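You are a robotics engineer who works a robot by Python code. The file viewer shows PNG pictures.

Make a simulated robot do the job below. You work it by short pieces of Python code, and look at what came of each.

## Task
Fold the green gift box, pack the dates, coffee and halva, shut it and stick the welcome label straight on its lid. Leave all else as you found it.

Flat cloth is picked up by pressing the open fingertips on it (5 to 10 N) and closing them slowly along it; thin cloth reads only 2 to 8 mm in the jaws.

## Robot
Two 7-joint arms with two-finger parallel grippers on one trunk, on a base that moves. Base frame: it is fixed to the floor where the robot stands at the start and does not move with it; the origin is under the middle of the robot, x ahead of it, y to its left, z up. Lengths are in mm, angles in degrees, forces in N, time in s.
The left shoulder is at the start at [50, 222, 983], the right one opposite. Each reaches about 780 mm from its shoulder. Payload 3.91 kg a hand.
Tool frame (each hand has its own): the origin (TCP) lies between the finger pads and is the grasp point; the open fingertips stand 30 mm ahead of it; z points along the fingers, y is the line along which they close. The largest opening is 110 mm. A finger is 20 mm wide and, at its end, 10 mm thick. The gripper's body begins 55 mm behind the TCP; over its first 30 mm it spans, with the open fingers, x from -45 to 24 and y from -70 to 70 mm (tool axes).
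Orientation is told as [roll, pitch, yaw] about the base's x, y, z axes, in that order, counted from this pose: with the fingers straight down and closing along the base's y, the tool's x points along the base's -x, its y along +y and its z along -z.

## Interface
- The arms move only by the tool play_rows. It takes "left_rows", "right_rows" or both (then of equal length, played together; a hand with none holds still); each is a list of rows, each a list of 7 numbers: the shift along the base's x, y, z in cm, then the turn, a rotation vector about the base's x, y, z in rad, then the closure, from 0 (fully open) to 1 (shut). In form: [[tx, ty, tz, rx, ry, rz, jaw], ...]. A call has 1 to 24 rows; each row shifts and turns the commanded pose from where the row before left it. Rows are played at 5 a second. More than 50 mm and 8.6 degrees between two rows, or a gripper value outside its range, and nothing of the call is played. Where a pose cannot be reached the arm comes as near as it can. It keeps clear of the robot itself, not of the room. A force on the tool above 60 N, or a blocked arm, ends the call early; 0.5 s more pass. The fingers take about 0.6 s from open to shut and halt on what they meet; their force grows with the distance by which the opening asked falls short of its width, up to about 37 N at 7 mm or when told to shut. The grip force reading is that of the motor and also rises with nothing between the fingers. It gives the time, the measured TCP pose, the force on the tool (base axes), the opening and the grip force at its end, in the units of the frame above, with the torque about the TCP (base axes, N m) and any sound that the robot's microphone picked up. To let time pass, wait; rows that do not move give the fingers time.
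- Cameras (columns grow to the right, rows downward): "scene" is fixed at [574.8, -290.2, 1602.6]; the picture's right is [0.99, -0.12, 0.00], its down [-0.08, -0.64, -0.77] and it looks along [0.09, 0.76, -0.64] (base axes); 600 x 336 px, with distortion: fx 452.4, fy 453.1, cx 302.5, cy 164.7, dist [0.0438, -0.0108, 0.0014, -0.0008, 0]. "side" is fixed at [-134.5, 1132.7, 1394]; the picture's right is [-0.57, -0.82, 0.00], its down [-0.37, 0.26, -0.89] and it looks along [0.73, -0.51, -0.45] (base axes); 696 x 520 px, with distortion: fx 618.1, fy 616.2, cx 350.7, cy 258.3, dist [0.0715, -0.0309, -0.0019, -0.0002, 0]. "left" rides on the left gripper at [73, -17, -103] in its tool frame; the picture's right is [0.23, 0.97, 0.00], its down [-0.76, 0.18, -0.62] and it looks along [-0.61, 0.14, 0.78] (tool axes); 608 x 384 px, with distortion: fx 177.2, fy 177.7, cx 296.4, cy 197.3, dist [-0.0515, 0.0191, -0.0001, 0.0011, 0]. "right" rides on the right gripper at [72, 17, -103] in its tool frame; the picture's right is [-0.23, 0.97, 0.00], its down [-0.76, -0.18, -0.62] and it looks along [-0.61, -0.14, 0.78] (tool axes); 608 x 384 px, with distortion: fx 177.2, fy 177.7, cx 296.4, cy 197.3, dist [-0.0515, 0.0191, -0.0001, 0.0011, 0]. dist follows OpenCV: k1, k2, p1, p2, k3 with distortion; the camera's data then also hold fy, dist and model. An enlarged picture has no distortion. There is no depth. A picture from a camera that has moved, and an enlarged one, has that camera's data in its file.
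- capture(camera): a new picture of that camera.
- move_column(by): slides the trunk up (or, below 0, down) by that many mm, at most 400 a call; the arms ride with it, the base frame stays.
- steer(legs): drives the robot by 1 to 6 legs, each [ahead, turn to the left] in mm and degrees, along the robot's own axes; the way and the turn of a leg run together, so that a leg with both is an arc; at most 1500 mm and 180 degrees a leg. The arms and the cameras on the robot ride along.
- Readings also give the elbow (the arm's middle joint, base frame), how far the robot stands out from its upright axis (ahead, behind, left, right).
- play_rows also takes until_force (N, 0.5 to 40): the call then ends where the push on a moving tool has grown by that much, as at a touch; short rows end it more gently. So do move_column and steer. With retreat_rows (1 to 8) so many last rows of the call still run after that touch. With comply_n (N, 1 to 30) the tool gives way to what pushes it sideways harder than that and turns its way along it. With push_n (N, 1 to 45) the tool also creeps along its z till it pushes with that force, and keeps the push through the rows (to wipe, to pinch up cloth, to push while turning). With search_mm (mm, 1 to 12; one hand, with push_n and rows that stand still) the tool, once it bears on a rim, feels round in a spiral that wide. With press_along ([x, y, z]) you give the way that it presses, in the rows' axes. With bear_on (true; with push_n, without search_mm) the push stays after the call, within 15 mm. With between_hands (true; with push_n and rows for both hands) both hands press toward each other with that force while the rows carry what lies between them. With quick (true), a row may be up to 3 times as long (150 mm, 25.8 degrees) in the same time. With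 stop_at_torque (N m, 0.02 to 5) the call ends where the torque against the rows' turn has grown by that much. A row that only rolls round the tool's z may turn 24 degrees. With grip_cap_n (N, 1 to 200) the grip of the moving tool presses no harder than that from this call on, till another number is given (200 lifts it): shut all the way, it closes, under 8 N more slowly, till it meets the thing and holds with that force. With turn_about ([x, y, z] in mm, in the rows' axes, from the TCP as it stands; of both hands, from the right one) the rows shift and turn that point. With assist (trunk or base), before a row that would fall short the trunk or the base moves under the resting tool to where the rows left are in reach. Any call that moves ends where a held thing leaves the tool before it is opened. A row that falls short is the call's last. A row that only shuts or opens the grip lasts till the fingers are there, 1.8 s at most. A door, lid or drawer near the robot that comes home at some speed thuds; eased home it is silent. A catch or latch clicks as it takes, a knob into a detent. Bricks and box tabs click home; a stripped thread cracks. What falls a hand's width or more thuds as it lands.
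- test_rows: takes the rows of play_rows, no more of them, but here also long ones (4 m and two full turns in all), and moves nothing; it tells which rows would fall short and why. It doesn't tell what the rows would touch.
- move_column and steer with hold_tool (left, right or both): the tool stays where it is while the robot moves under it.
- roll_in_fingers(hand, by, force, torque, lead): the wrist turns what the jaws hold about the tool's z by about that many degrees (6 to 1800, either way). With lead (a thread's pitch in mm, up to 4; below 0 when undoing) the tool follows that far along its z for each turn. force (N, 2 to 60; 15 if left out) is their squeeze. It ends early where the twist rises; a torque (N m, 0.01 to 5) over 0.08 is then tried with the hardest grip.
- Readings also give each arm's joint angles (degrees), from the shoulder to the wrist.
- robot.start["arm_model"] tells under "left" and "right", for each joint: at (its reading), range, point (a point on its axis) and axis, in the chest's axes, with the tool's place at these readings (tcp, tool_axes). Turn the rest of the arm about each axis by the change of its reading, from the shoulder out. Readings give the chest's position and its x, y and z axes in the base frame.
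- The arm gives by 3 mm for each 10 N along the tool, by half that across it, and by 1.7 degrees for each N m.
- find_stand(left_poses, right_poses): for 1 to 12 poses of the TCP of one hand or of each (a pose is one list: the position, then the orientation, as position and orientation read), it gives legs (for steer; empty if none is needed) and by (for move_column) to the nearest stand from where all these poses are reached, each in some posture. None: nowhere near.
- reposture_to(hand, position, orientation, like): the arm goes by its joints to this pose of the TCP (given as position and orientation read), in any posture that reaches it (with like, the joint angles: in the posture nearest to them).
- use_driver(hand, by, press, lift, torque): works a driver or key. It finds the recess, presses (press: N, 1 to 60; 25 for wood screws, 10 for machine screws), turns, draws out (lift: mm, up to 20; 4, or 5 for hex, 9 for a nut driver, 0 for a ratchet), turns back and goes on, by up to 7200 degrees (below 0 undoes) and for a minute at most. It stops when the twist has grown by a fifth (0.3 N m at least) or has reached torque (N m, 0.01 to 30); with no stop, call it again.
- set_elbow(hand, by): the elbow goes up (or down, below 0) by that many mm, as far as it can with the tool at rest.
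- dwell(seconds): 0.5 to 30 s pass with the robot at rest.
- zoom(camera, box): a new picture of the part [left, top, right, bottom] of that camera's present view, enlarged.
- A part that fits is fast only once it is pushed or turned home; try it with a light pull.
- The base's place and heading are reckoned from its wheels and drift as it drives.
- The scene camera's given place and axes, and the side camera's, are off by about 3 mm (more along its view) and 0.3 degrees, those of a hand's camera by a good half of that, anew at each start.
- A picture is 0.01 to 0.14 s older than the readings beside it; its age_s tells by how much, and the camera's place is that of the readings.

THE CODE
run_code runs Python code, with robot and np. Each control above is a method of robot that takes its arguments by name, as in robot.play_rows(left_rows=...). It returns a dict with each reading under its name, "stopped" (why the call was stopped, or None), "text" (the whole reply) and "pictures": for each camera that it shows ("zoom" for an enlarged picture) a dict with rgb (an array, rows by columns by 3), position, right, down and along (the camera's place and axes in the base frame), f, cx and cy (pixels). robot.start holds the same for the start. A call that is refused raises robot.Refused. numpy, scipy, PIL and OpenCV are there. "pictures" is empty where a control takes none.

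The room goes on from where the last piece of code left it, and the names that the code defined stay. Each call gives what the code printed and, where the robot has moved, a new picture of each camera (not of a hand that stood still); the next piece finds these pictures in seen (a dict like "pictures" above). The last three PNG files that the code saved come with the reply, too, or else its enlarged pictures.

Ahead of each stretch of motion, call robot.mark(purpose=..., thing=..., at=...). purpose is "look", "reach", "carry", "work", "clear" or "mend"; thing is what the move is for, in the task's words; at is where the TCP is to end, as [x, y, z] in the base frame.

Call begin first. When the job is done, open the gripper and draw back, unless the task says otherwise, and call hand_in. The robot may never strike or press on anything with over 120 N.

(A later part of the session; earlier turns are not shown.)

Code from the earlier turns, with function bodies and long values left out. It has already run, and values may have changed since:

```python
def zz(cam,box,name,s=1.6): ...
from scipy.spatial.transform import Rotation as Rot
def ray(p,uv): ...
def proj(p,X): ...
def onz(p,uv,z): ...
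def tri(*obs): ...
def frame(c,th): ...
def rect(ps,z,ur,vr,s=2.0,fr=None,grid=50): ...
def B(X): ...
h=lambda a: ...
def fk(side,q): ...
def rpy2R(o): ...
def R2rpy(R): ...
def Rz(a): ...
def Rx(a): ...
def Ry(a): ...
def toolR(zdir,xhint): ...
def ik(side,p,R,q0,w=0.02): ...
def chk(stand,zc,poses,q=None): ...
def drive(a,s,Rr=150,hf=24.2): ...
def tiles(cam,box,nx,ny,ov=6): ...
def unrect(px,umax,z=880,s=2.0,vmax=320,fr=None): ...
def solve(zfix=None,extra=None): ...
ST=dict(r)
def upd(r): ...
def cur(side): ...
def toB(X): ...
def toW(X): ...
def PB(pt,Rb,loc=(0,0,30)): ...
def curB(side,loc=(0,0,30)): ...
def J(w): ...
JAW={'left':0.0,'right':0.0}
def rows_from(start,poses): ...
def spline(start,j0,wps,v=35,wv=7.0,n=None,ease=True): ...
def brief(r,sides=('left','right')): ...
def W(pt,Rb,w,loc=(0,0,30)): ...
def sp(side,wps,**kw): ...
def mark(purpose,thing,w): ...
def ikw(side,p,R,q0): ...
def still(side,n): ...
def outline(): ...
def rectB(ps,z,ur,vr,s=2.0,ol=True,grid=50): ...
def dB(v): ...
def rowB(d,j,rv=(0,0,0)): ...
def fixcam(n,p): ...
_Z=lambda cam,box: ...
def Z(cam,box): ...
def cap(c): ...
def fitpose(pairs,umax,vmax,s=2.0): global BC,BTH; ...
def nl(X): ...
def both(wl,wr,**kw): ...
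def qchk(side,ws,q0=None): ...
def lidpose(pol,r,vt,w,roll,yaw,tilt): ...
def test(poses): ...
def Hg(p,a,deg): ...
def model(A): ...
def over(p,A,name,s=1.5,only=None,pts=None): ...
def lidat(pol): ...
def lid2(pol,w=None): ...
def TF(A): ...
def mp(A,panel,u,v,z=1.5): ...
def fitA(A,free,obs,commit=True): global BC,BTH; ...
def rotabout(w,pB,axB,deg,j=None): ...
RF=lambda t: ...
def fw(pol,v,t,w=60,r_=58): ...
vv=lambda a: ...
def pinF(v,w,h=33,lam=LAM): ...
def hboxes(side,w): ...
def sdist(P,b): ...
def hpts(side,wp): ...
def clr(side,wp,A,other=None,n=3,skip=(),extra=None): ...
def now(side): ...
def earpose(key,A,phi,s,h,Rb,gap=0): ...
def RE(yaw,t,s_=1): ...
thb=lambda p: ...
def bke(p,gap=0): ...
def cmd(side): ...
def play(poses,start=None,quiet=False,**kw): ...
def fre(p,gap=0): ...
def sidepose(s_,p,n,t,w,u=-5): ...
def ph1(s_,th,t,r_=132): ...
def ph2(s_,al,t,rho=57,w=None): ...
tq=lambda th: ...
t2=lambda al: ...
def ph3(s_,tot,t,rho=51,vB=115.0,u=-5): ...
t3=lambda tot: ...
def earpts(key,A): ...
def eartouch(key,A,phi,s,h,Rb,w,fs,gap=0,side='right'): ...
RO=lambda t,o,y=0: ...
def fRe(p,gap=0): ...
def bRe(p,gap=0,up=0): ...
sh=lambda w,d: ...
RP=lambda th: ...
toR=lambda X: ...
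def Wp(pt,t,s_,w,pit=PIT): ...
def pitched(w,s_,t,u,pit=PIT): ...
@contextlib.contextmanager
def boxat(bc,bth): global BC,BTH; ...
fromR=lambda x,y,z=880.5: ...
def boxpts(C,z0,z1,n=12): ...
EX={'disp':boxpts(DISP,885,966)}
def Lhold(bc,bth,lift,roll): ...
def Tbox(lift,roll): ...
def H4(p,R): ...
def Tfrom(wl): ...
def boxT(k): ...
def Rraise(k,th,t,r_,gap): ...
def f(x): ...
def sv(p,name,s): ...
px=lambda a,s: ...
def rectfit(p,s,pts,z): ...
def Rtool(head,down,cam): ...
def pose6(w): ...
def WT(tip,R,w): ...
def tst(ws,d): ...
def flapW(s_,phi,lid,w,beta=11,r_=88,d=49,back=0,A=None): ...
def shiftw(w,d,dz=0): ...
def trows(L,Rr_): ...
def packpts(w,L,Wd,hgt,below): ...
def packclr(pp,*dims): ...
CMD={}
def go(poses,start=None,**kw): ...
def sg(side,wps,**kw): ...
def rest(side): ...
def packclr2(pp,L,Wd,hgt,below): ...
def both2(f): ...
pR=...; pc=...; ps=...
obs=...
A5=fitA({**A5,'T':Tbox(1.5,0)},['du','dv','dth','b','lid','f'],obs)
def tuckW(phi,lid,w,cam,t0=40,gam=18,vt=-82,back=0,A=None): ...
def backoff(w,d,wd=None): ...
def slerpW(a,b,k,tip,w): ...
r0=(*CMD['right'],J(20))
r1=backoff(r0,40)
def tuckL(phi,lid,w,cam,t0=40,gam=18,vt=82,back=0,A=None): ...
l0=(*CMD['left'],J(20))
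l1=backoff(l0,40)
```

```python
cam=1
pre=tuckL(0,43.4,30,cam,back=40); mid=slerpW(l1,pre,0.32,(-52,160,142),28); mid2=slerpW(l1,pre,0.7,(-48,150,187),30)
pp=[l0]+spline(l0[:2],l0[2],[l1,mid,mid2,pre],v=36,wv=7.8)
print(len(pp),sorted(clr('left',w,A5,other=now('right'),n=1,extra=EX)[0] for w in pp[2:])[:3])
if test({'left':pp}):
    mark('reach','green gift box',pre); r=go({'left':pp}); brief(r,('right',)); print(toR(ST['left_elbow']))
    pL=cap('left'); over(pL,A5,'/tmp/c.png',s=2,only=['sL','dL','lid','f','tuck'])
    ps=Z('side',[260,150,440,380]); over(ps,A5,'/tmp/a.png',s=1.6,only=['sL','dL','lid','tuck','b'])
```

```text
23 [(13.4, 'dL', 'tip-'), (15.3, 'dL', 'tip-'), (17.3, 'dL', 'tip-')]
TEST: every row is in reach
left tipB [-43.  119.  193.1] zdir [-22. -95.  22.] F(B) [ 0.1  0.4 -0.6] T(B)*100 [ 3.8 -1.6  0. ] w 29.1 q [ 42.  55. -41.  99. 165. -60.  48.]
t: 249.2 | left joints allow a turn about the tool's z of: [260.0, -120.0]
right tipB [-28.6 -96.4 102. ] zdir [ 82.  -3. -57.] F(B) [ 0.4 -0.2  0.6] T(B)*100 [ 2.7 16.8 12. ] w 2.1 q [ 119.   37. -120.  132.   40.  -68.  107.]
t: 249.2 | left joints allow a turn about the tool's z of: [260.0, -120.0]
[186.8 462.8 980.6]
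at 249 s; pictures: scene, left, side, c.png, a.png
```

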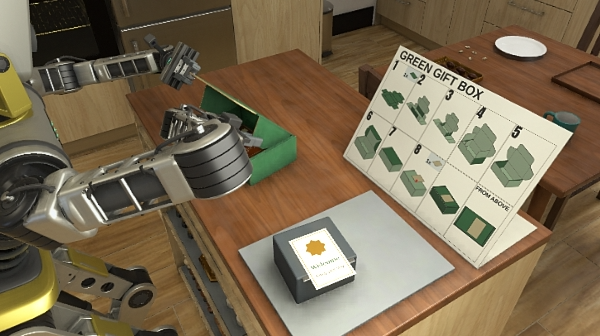

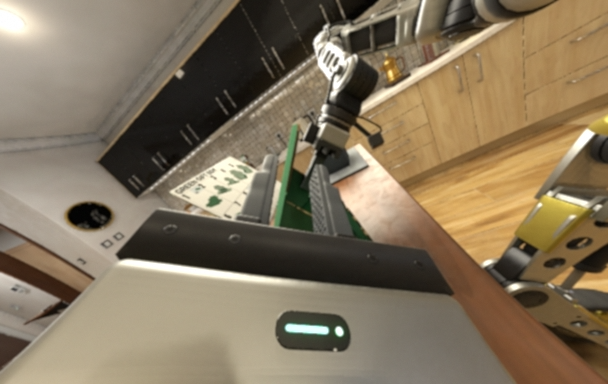

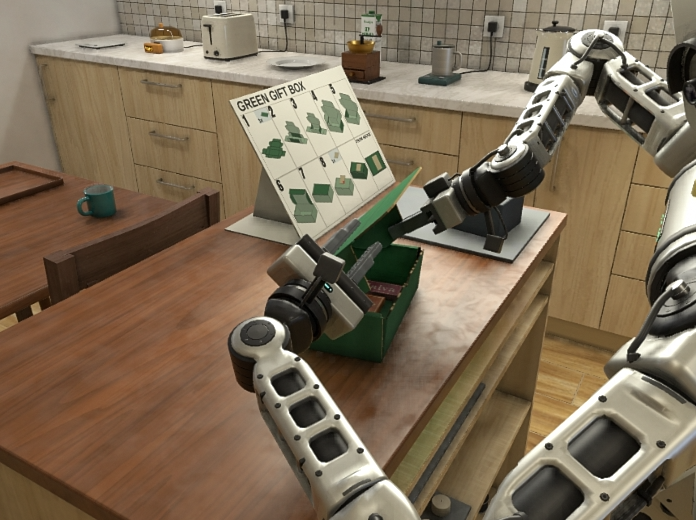

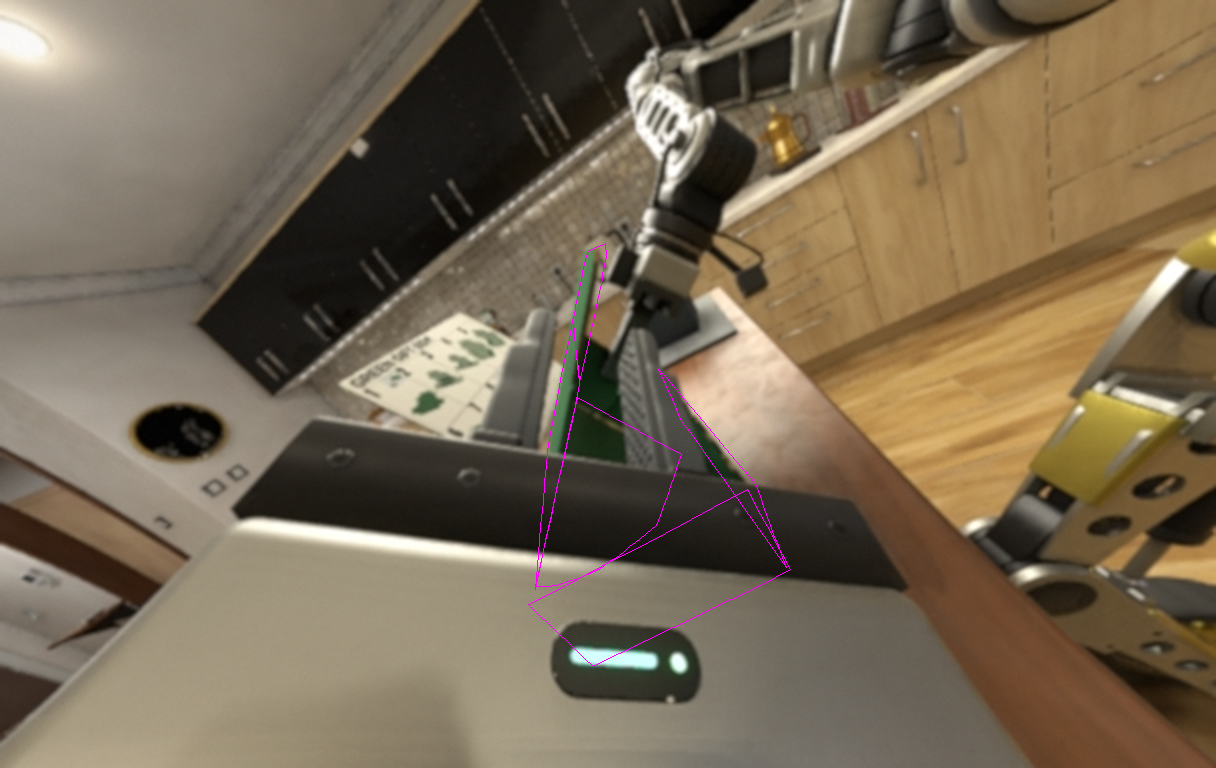

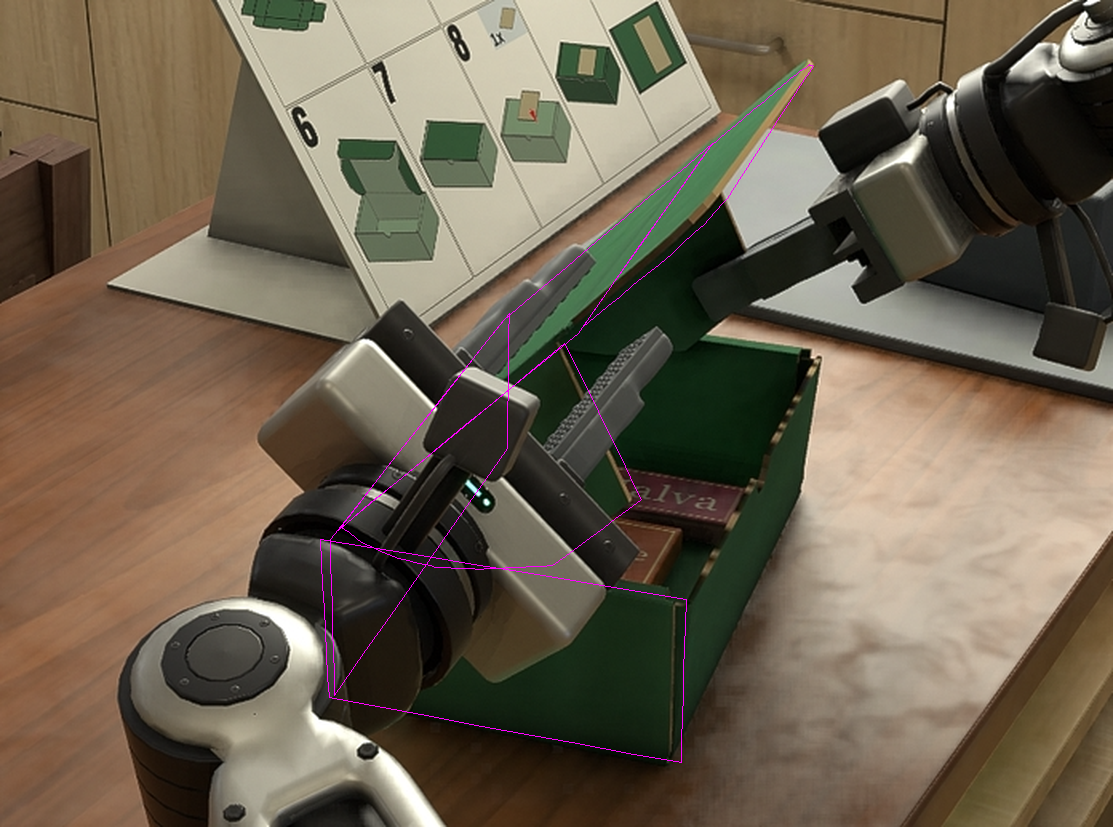

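```python
def wedge(th,phi,a=36,t=42,v=-8,extra=0,up=0,A=None):
    A=A or A5; H=mp(A,'b',144.7,0)[[0,2]]; E=lambda x:np.array([-np.sin(np.radians(x)),np.cos(np.radians(x))]); N=lambda x:np.array([np.cos(np.radians(x)),np.sin(np.radians(x))])
    C=H+139.3*E(th); PL=C-a*E(th)+1.5*N(th); PT=C+t*E(th+phi)+1.5*N(th+phi); d=PL-PT; w=np.linalg.norm(d); pit=np.degrees(np.arctan2(d[1],d[0])); c=(PL+PT)/2
    return backoff(W((c[0],v,c[1]),RF(pit),w+extra),up),pit,w
lidof=lambda th: th-(A5['b']-90)
for th,ph in((55,92),(57,100),(60,107),(66,108),(72,108)):
    w,pit,wd=wedge(th,ph); A={**A5,'lid':lidof(th),'tuck':ph,'dR':90.5}; print(th,ph,toB(w[0]+30*w[1][:,2]).round(1),round(pit,1),round(wd,1),'tuck tip',mp(A,'tuck',351.5,0,0).round(1),'wall',mp(A,'f',-144.7,0,3).round(1),clr('right',w,A,n=3))
TK=dict(vt=84,t0=40)
lin=[tuckL(0,43.4,w,1,back=b,**TK) for b,w in((24,28),(8,20),(0,12),(0,0),(0,0))]
fo=[(5,43.4),(12,43.5),(19,44),(26,44.5),(33,45),(40,45.5),(47,46),(54,46.7),(61,47.5),(67.5,48.5),(74,49.5),(80,50.8),(85.5,52),(90,53.2),(92,lidof(55))]
lfo=[tuckL(p,l,0,1,**TK) for p,l in fo]
r0=(*CMD['right'],J(20)); r1=backoff(r0,40); wA=wedge(55,92,extra=14,up=55)[0]; wB=wedge(55,92,extra=12)[0]
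m1=slerpW(r1,wA,0.25,(-70,-178,150),28); m2=slerpW(r1,wA,0.7,(-55,-160,215),50)
rout=[r0]+spline(r0[:2],r0[2],[r1,m1,m2],v=34,wv=7.8); print(len(rout))
rin=spline(m2[:2],m2[2],[W((-52,-70,212),RF(10),66),wA,wB],v=34,wv=7.8); print(len(rin))
n0=5; Ls=[lin[-1]]*7+lfo; Rs=rout+[m2]*max(0,len(Ls)-len(rout)-len(rin)+2)+rin
print(len(Ls),len(Rs))
for i,w in enumerate(Rs):
    k=min(i,len(Ls)-1); p,l=([(0,43.4)]*7+fo)[k]; print(i,p,clr('right',w,{**A5,'lid':l,'tuck':p,'dR':90.5},other=Ls[k],n=2,extra=EX))
print(trows(lin+lfo[::2],[ (*CMD['right'],1)]*5+Rs[::4][:7]+[wB]))
```

```text
55 92 [-40.8  -8.  127.5] 15.4 56.5 tuck tip [-82.    0.   98.6] wall [-77.3   0.   74.3] [(0.7, 'lid', 'tip-'), (1.0, 'tuck', 'tip+'), (41.7, 'f', 'tip+')]
57 100 [-40.   -8.  122.1] 22.0 52.6 tuck tip [-74.4   0.   88.8] wall [-77.3   0.   74.3] [(0.7, 'lid', 'tip-'), (1.0, 'tuck', 'tip+'), (33.3, 'f', 'tip+')]
60 107 [-40.   -8.  115.5] 29.1 49.0 tuck tip [-67.1   0.   78.7] wall [-77.3   0.   74.3] [(0.7, 'lid', 'tip-'), (1.0, 'tuck', 'tip+'), (24.5, 'f', 'tip+')]
66 108 [-43.3  -8.  103.7] 35.7 48.5 tuck tip [-65.6   0.   64.2] wall [-77.3   0.   74.3] [(0.7, 'lid', 'tip-'), (1.0, 'tuck', 'tip+'), (10.8, 'f', 'tip+')]
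72 108 [-45.7  -8.   91.7] 41.7 48.5 tuck tip [-63.8   0.   50. ] wall [-77.3   0.   74.3] [(0.6, 'f', 'tip+'), (0.7, 'lid', 'tip-'), (1.0, 'tuck', 'tip+')]
13
10
22 24
0 0 [(2.5, 'dR', 'tip-'), (15.5, 'sR', 'tip-')]
1 0 [(0.1, 'dR', 'tip-'), (29.3, 'sR', 'tip-')]
2 0 [(17.4, 'dR', 'tip-'), (41.2, 'sR', 'tip-')]
3 0 [(23.6, 'dR', 'tip+'), (46.7, 'lid', 'tip+')]
4 0 [(40.2, 'dR', 'tip+'), (54.7, 'lid', 'tip+')]
5 0 [(58.3, 'dR', 'tip+'), (65.9, 'tuck', 'body')]
6 0 [(61.8, 'dR', 'tip+'), (66.6, 'lid', 'tip+')]
7 5 [(63.1, 'tuck', 'fing+'), (64.9, 'dR', 'tip+')]
8 12 [(57.1, 'tuck', 'tip+'), (67.0, 'lid', 'tip+')]
9 19 [(50.3, 'tuck', 'tip+'), (67.1, 'lid', 'tip+')]
10 26 [(45.7, 'tuck', 'tip+'), (66.9, 'lid', 'tip+')]
11 33 [(45.0, 'tuck', 'tip+'), (66.4, 'lid', 'tip+')]
12 40 [(48.6, 'tuck', 'tip+'), (66.1, 'lid', 'tip+')]
13 47 [(53.5, 'tuck', 'tip+'), (66.1, 'lid', 'tip+')]
14 54 [(52.4, 'tuck', 'tip+'), (60.6, 'lid', 'tip+')]
15 61 [(52.4, 'tuck', 'tip+'), (56.4, 'lid', 'tip+')]
16 67.5 [(53.9, 'tuck', 'tip+'), (56.0, 'lid', 'tip+')]
17 74 [(57.6, 'lid', 'tip-'), (57.7, 'tuck', 'tip+')]
18 80 [(59.5, 'lid', 'tip-'), (59.6, 'tuck', 'tip-')]
19 85.5 [(58.7, 'lid', 'tip-'), (58.7, 'tuck', 'tip-')]
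20 90 [(47.3, 'lid', 'tip-'), (47.3, 'tuck', 'tip-')]
21 92 [(35.5, 'lid', 'tip-'), (35.6, 'tuck', 'tip-')]
22 92 [(19.7, 'lid', 'tip-'), (23.3, 'tuck', 'tip+')]
23 92 [(4.2, 'tuck', 'tip+'), (4.6, 'lid', 'tip-')]
Traceback (most recent call last):
  File "code131", line 20, in <module>
    print(trows(lin+lfo[::2],[ (*CMD['right'],1)]*5+Rs[::4][:7]+[wB]))
          ~~~~~^^^^^^^^^^^^^^^^^^^^^^^^^^^^^^^^^^^^^^^^^^^^^^^^^^^^^^
  File "code109", line 6, in trows
    return robot.test_rows(**rows)['text'][:330].replace('\n',' | ')
           ~~~~~~~~~~~~~~~^^^^^^^^
Refused: give rows for one hand, or as many for the one as for the other
at 249 s; pictures: none, as the robot has not moved
```

```python
n=max(len(Ls),len(Rs)); Ls2=Ls+[Ls[-1]]*(n-len(Ls))
if test({'left':lin+Ls2,'right':[(*CMD['right'],JAW['right'])]*5+Rs}):
    mark('reach','green gift box',lin[-1]); r=go({'left':lin}); brief(r,('right',))
    if 1.2<ST['left_width']<4:
        mark('work','green gift box',lfo[-1]); r=go({'left':Ls2,'right':Rs}); print(toR(ST['left_elbow']))
        A6={**A5,'lid':lidof(55),'tuck':92,'dR':90.5}
        pL=cap('left'); over(pL,A6,'/tmp/c.png',s=2,only=['sL','dL','lid','f','tuck'])
        ps=Z('side',[260,190,440,380]); over(ps,A6,'/tmp/a.png',s=1.6,only=['sL','dL','lid','tuck','b','f'])
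        pc=Z('scene',[160,60,330,195]); over(pc,A6,'/tmp/b.png',s=2,only=['b','sR','dR','f','lid','tuck'])
```

```text
TEST: every row is in reach
left tipB [-54.   84.8 203.6] zdir [-22. -95.  22.] F(B) [1.9 0.2 1.9] T(B)*100 [12.7 -9.7 -9. ] w 1.6 q [ 40.  47. -34. 102. 154. -56.  57.]
t: 250.9 | left_mean force: [0.94, 1.14, 1.83] | right_mean force: [0.74, 0.71, -0.23] | left joints allow a turn about the tool's z of: [260.0, -120.0]
right tipB [-28.2 -96.2 101.7] zdir [ 83.  -3. -56.] F(B) [ 0.8  0.9 -0.9] T(B)*100 [ 1.4  0.2 13. ] w 2.1 q [ 119.   37. -120.  132.   39.  -68.  108.]
t: 250.9 | left_mean force: [0.94, 1.14, 1.83] | right_mean force: [0.74, 0.71, -0.23] | left joints allow a turn about the tool's z of: [260.0, -120.0]
left tipB [-64.2  82.2 121.8] zdir [-17. -95. -26.] F(B) [-0.7  0.2  1.8] T(B)*100 [-4.5 17.2 -3. ] w 1.6 q [ 32.  40. -20. 108. 112. -72. -15.]
right tipB [-42.3  -7.7 127.7] zdir [ 27.   0. -96.] F(B) [-0.2 -0.2 -0.3] T(B)*100 [-3.2  2.4 -1. ] w 69.2 q [ 128.   15. -114.   97.  111.  -68.  -26.]
t: 256.6 | left joints allow a turn about the tool's z of: [160.0, -220.0] | right joints allow a turn about the tool's z of: [220.0, -150.0]
[196.2 409.8 921. ]
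at 257 s; pictures: scene, right, left, side, c.png, a.png, b.png
```

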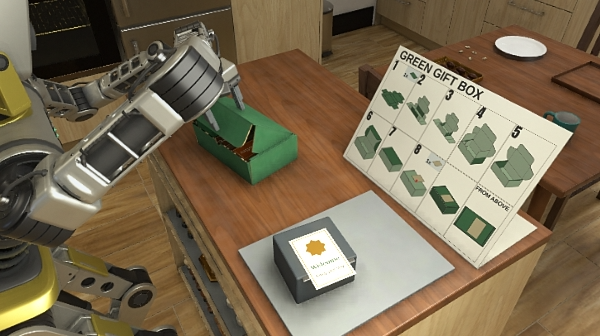

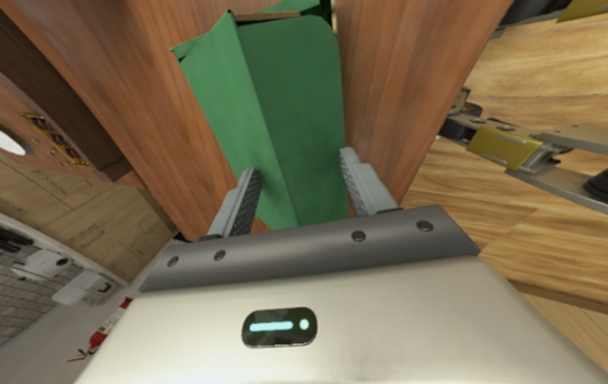

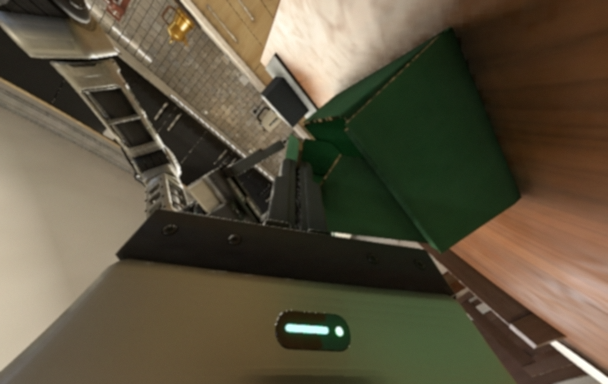

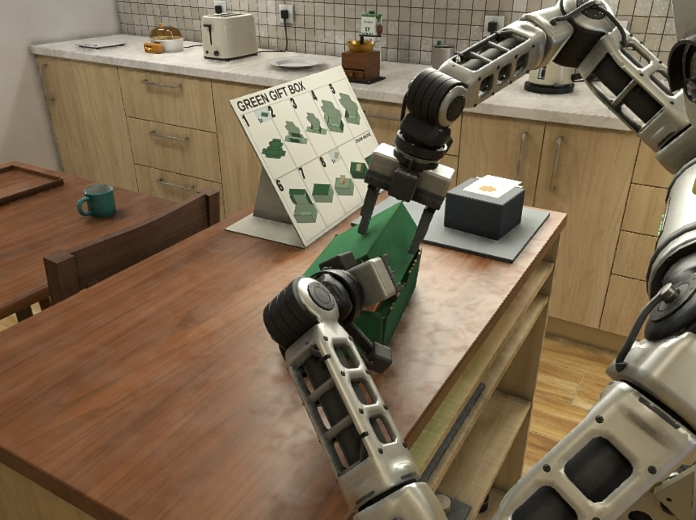

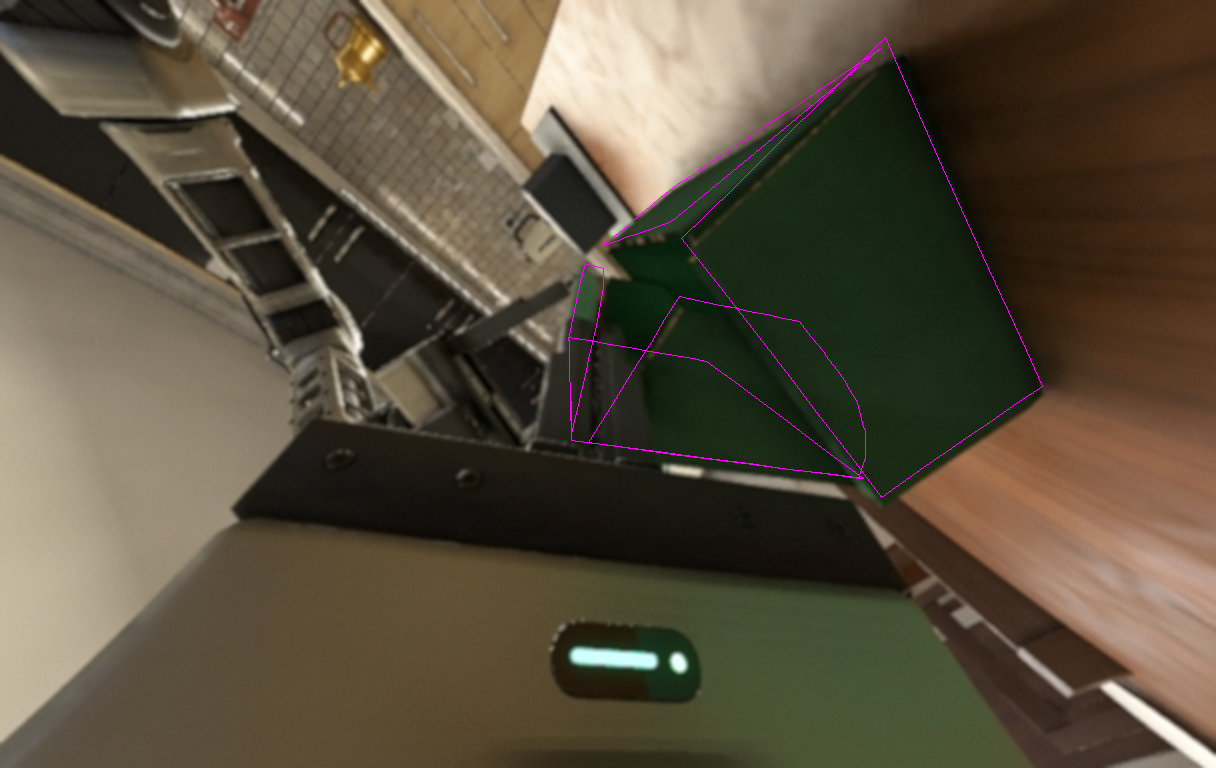

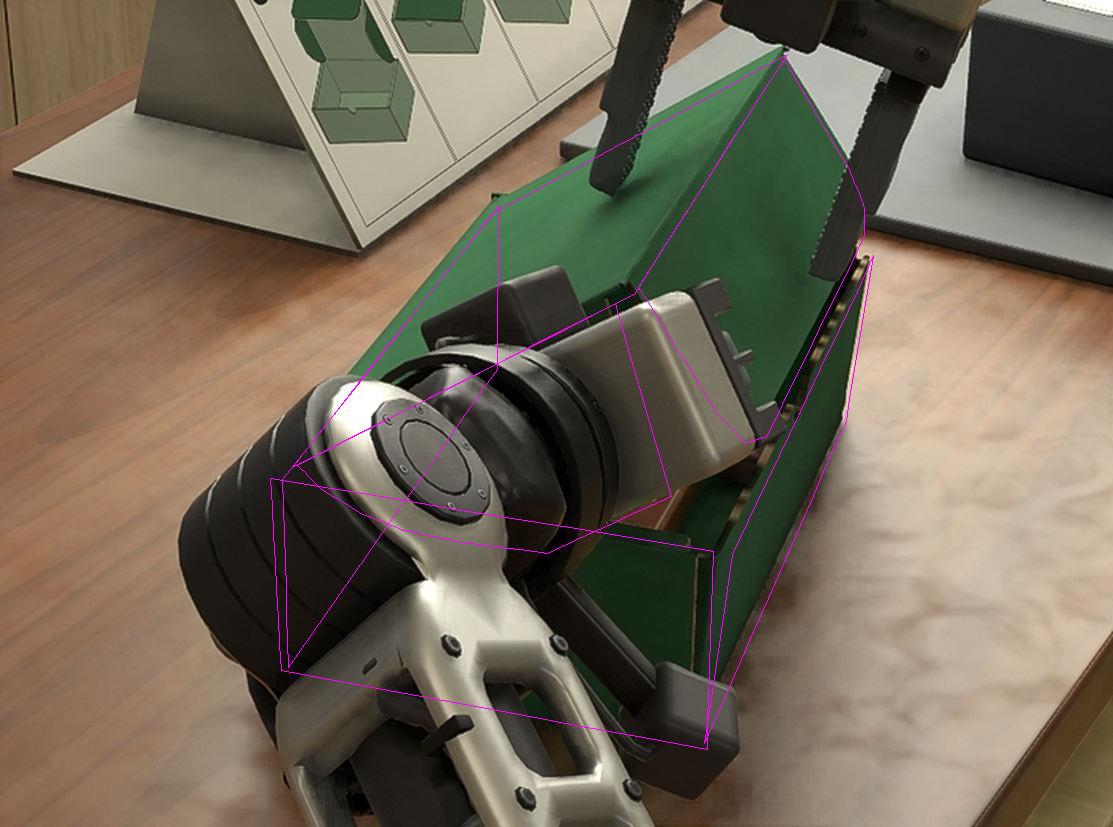

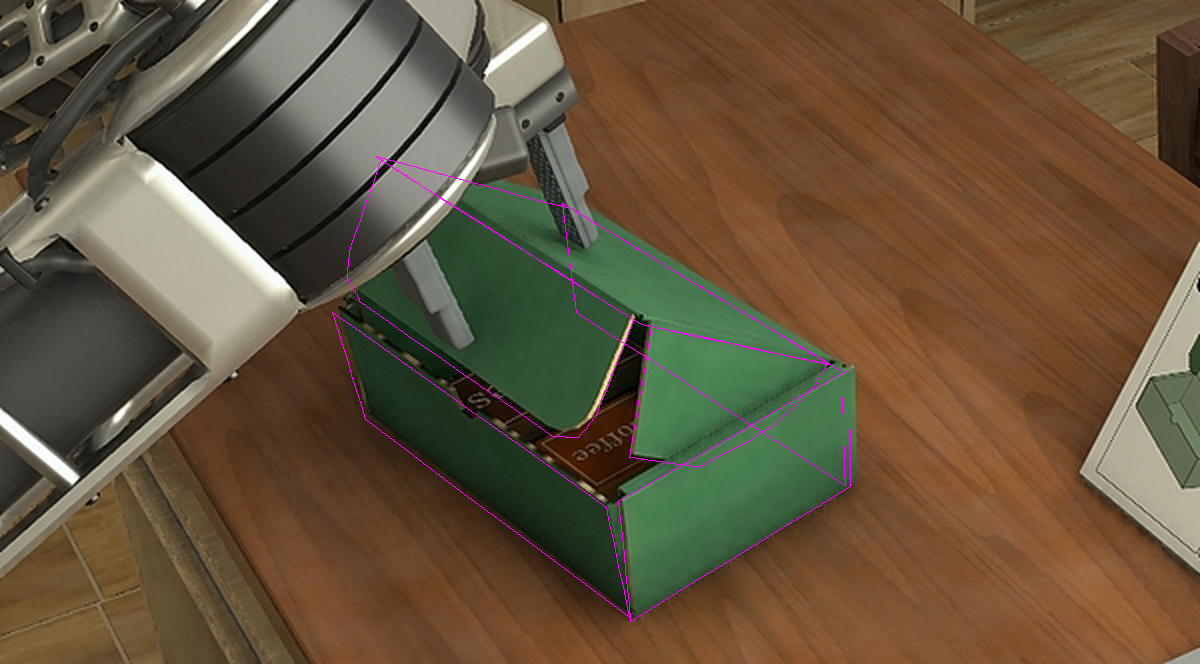

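```python
obs=[(pc,2,(856,370),'sR',(73.2,-187,0)),(pc,2,(857,483),'sR',(73.2,-112.8,0)),(pc,2,(636,615),'sR',(-73.2,-112.8,0)),(pc,2,(634,316),'tuck',(285,-97.3,1.5)),(pc,2,(340,305),'f',(-144.7,110.3,1.5)),(pc,2,(613,501),'f',(-144.7,-110.3,1.5)),
(pL,2,(903,57),'sL',(-73.2,112.8,0)),(pL,2,(1043,394),'sL',(73.2,112.8,0)),(pL,2,(884,506),'sL',(73.2,187,0)),(pL,2,(692,259),'sL',(-73.2,187,0)),(ps,1.6,(698,553),'sL',(-73.2,187,0)),(ps,1.6,(783,48),'lid',(284,-100,0)),(ps,1.6,(632,283),'lid',(284,100,0))]
A6=fitA({**A6,'T':Tbox(1.0,0)},['du','dv','dth','lid','f'],obs)
for k in('du','dv','dth','T'): A6.pop(k,None)
A5.update(f=A6['f'])
T=TF(A6)['tuck']; print('left tip in tuck',(np.linalg.inv(T)@np.r_[curB('left')[0],1])[:3]-[284,0,1.5],'th',A6['lid']+A6['b']-90)
print(clr('right',now('right'),A6,n=3))
WS=[(54.5,93,42),(55.5,97,42),(57,102,42),(59,107,41),(61.5,109,39),(64.5,109,37),(68,108,34),(71,106,31)]
for th,ph,t in WS:
    w,pit,wd=wedge(th,ph,t=t,a=34); A={**A6,'lid':lidof(th),'tuck':ph}; print(th,ph,toB(w[0]+30*w[1][:,2]).round(1),round(pit,1),round(wd,1),'tuck tip',mp(A,'tuck',351.5,0,0).round(1),clr('right',w,A,n=3))
```

```text
{'du': 3.3, 'dv': -0.1, 'dth': -0.6, 'lid': 54.1, 'f': 85.7} res [1.  1.2 1.9 1.7 0.9 0.8 2.2 1.  0.5 2.2 1.  2.1 3.5]
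BC [546.7 639.5 880.5] 36.717143371381106 n,l [192.8  61.4]
left tip in tuck [39.8 81.6 -2.9] th 55.30000000000001
[(3.3, 'lid', 'tip-'), (8.4, 'tuck', 'tip+'), (41.4, 'f', 'tip+')]
54.5 93 [-40.9  -8.  128.8] 17.1 54.8 tuck tip [-80.8   0.   99.3] [(0.0, 'lid', 'tip-'), (1.0, 'tuck', 'tip+'), (42.0, 'f', 'tip+')]
55.5 97 [-40.6  -8.  126.1] 20.5 52.9 tuck tip [-77.1   0.   94.2] [(0.0, 'lid', 'tip-'), (1.0, 'tuck', 'tip+'), (37.6, 'f', 'tip+')]
57 102 [-40.2  -8.  122.4] 25.1 50.5 tuck tip [-72.2   0.   87.9] [(0.0, 'lid', 'tip-'), (1.0, 'tuck', 'tip+'), (32.0, 'f', 'tip+')]
59 107 [-40.   -8.  118.4] 29.3 47.4 tuck tip [-67.    0.   81.1] [(0.0, 'lid', 'tip-'), (0.3, 'tuck', 'tip+'), (27.2, 'f', 'tip+')]
61.5 109 [-40.9  -8.  114.4] 31.2 45.0 tuck tip [-64.9   0.   74.6] [(0.0, 'lid', 'tip-'), (0.3, 'tuck', 'tip+'), (23.3, 'f', 'tip+')]
64.5 109 [-42.7  -8.  109.5] 32.2 43.7 tuck tip [-64.7   0.   67.6] [(0.0, 'lid', 'tip-'), (0.9, 'tuck', 'tip+'), (18.2, 'f', 'tip+')]
68 108 [-44.9  -8.  104.1] 32.0 42.4 tuck tip [-65.2   0.   59.4] [(0.0, 'lid', 'tip-'), (0.3, 'tuck', 'tip+'), (13.0, 'f', 'tip+')]
71 106 [-46.8  -8.   99.6] 30.7 41.6 tuck tip [-66.6   0.   52.5] [(0.0, 'lid', 'tip-'), (0.3, 'tuck', 'tip+'), (8.8, 'f', 'tip+')]
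at 257 s; pictures: none, as the robot has not moved
```

```python
from scipy.optimize import brentq
def wedgew(th,ph,t,w):
    a=brentq(lambda a:wedge(th,ph,a=a,t=t)[2]-w,15,70); r_=wedge(th,ph,a=a,t=t); return r_[0],a,r_[1]
WS=[(55,91,42,56),(55.5,97,42,52.5),(57,103,42,49),(59,107,41,45.5),(61.5,109,39,45.5),(64.5,109,36,45.5),(68,108,33,45.5),(71,106,30,45.5)]
wr=[]
for th,ph,t,w in WS:
    p_,a,pit=wedgew(th,ph,t,w); wr.append(p_); A={**A6,'lid':lidof(th),'tuck':ph}; print(th,ph,round(a,1),round(pit,1),toB(p_[0]+30*p_[1][:,2]).round(1),clr('right',p_,A,n=3))
l0=(*CMD['left'],JAW['left']); outn=toW(mp(A6,'tuck',324,0,0.5))-toW(mp(A6,'tuck',324,0,1.5))
la=(l0[0]+outn*2,l0[1],J(8)); Ll=[l0,l0,la,backoff(la,14),backoff(la,36),backoff(la,56,20),backoff(la,62,20)]
Rl=[(wr[0][0],wr[0][1],J(62))]+[wr[0]]*4+wr[1:]
if test({'left':Ll,'right':Rl}):
    mark('work','green gift box',wr[-1]); r=go({'left':Ll,'right':Rl[:9]})
    A7={**A6,'lid':lidof(61.5),'tuck':109}
    pL=cap('left'); over(pL,A7,'/tmp/c.png',s=2,only=['sL','dL','lid','f','tuck'])
    pc=Z('scene',[180,85,310,190]); over(pc,A7,'/tmp/b.png',s=2,only=['b','sR','dR','f','lid','tuck'])
```

```text
55 91 34.5 16.0 [-41.8  -8.  128.1] [(0.0, 'lid', 'tip-'), (1.0, 'tuck', 'tip+'), (41.9, 'f', 'tip+')]
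55.5 97 33.2 21.2 [-40.9  -8.  126.3] [(0.4, 'lid', 'tip-'), (1.0, 'tuck', 'tip+'), (37.5, 'f', 'tip+')]
57 103 31.9 27.8 [-40.8  -8.  122.8] [(1.0, 'tuck', 'tip+'), (1.1, 'lid', 'tip-'), (31.5, 'f', 'tip+')]
59 107 30.0 33.7 [-41.7  -8.  119.4] [(0.1, 'lid', 'tip-'), (0.3, 'tuck', 'tip+'), (26.7, 'f', 'tip+')]
61.5 109 34.9 30.2 [-40.5  -8.  114.2] [(0.1, 'lid', 'tip-'), (0.3, 'tuck', 'tip+'), (23.4, 'f', 'tip+')]
64.5 109 38.1 26.9 [-40.8  -8.  109.1] [(0.3, 'tuck', 'tip+'), (0.4, 'lid', 'tip-'), (19.8, 'f', 'tip+')]
68 108 39.7 25.1 [-42.2  -8.  103.5] [(0.1, 'lid', 'tip-'), (1.0, 'tuck', 'tip+'), (14.7, 'f', 'tip+')]
71 106 40.4 23.5 [-43.7  -8.   99. ] [(-0.0, 'tuck', 'tip+'), (0.3, 'lid', 'tip-'), (10.7, 'f', 'tip+')]
TEST: every row is in reach
left tipB [-59.4 143.  138.9] zdir [-16. -95. -26.] F(B) [-1.1 -0.1  0.5] T(B)*100 [-3.2  2.4  1. ] w 19.5 q [ 31.  46. -14. 106. 121. -77. -19.]
right tipB [-42.3  -7.8 115.6] zdir [ 51.  -0. -86.] F(B) [-1.1  0.6  1.7] T(B)*100 [4. 2. 1.] w 45.7 q [ 133.   15. -120.  111.   93.  -56.   -7.]
t: 259.2 | left joints allow a turn about the tool's z of: [160.0, -210.0] | right joints allow a turn about the tool's z of: [180.0, -160.0]
at 259 s; pictures: scene, right, left, side, c.png, b.png
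```

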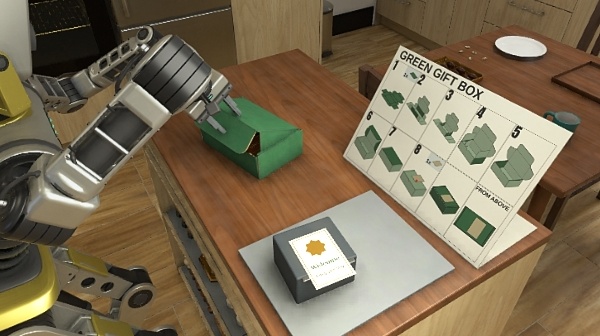

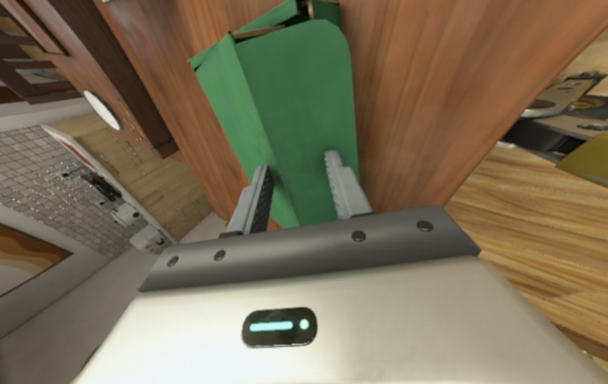

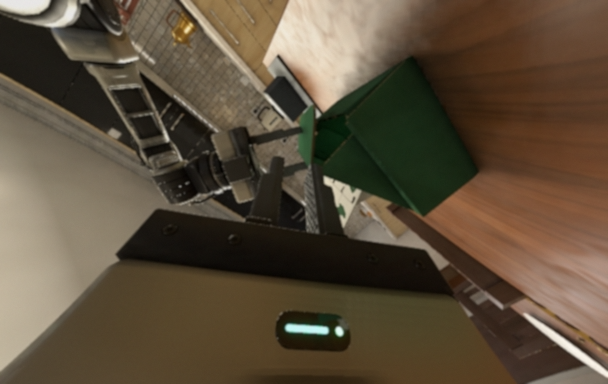

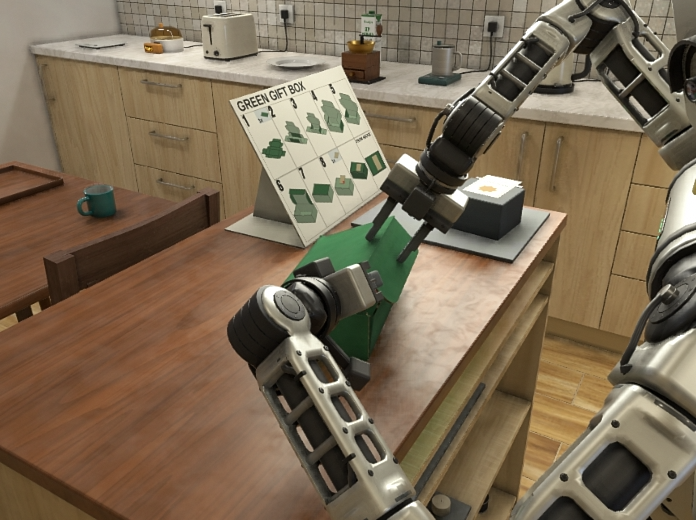

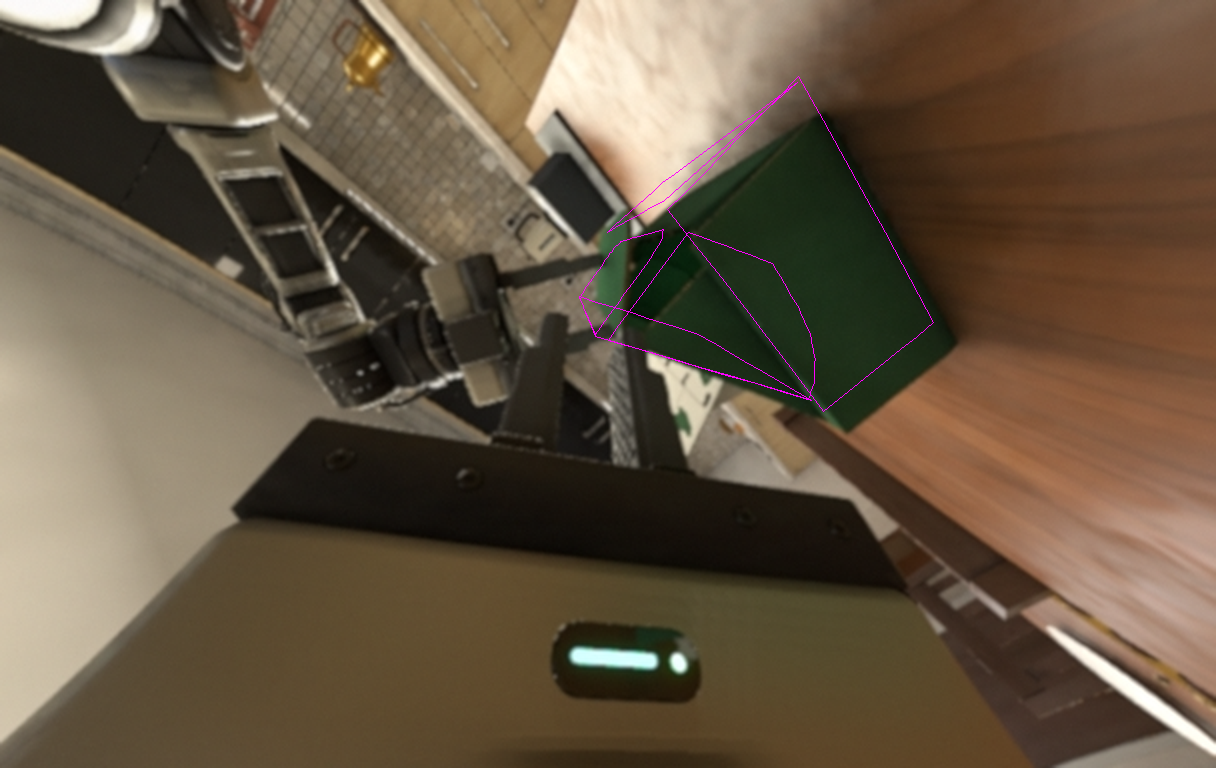

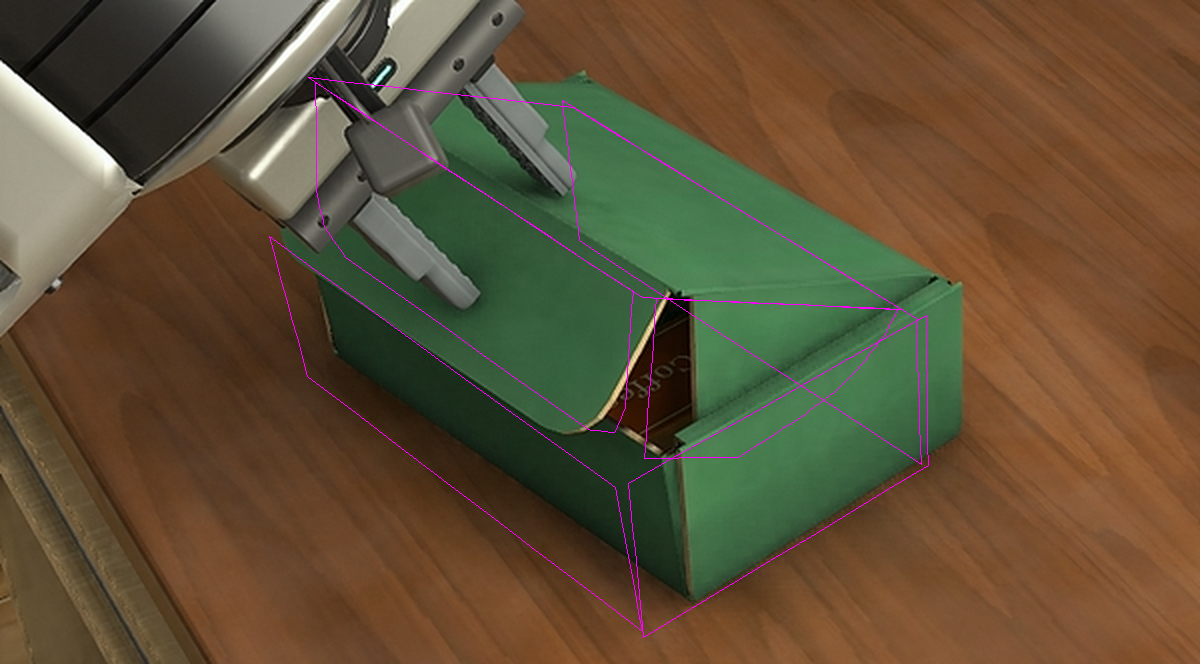

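```python
pR=cap('right')
obs=[(pc,2,(962,285),'sR',(73.2,-187,0)),(pc,2,(962,432),'sR',(73.2,-112.8,0)),(pc,2,(696,600),'sR',(-73.2,-112.8,0)),(pc,2,(684,450),'sR',(-73.2,-187,0)),(pc,2,(668,293),'tuck',(285,-97.3,1.5)),(pc,2,(335,355),'sL',(-73.2,112.8,0)),(pc,2,(668,458),'f',(-144.7,-110.3,1.5)),(pc,2,(936,278),'lid',(144.7,-102.3,0)),
(pc,2,(612,402),'tuck',(331,-97.3,1.5)),(pc,2,(545,428),'tuck',(351.5,-77,0)),
(pL,2,(826,112),'sL',(-73.2,112.8,0)),(pL,2,(957,343),'sL',(73.2,112.8,0)),(pL,2,(848,431),'sL',(73.2,187,0)),(pL,2,(692,237),'sL',(-73.2,187,0))]
A7=fitA({**A6,'tuck':80,'lid':62,'T':Tbox(1.0,0)},['du','dv','dth','lid','tuck','f','b'],obs)
for k in('du','dv','dth','T'): A7.pop(k,None)
print('tuck tip',mp(A7,'tuck',351.5,0,0),mp(A7,'tuck',351.5,0,3),'wall top',mp(A7,'f',-144.7,0,0),mp(A7,'f',-144.7,0,3))
print(clr('right',now('right'),A7,n=3),curB('right')[0])
over(pc,A7,'/tmp/b.png',s=2,only=['b','sR','dR','f','lid','tuck'])
hL=robot.zoom(camera='left',box=[270,80,380,180])['pictures']['zoom']; over(hL,A7,'/tmp/a.png',s=2,only=['f','tuck','sL'])
over(pR,A7,'/tmp/c.png',s=2,only=['f','tuck','lid','sR'])
```

```text
{'du': 20.6, 'dv': 3.4, 'dth': 2.0, 'lid': 62.4, 'tuck': 72.0, 'f': 85.4, 'b': 92.9} res [1.2 1.1 2.1 0.8 1.4 1.4 1.1 1.3 0.9 0.5 2.3 2.6 3.4 1.3]
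BC [561.2 654.5 880.5] 38.717143371381106 n,l [212.1  69.4]
tuck tip [-105.4    0.    84. ] [-103.2    0.    82. ] wall top [-79.    0.   74.1] [-76.1   0.   74.4]
[(-2.3, 'tuck', 'tip+'), (0.2, 'lid', 'tip-'), (26.8, 'f', 'tip+')] [-63.3  -9.  115.6]
at 259 s; pictures: b.png, a.png, c.png
```

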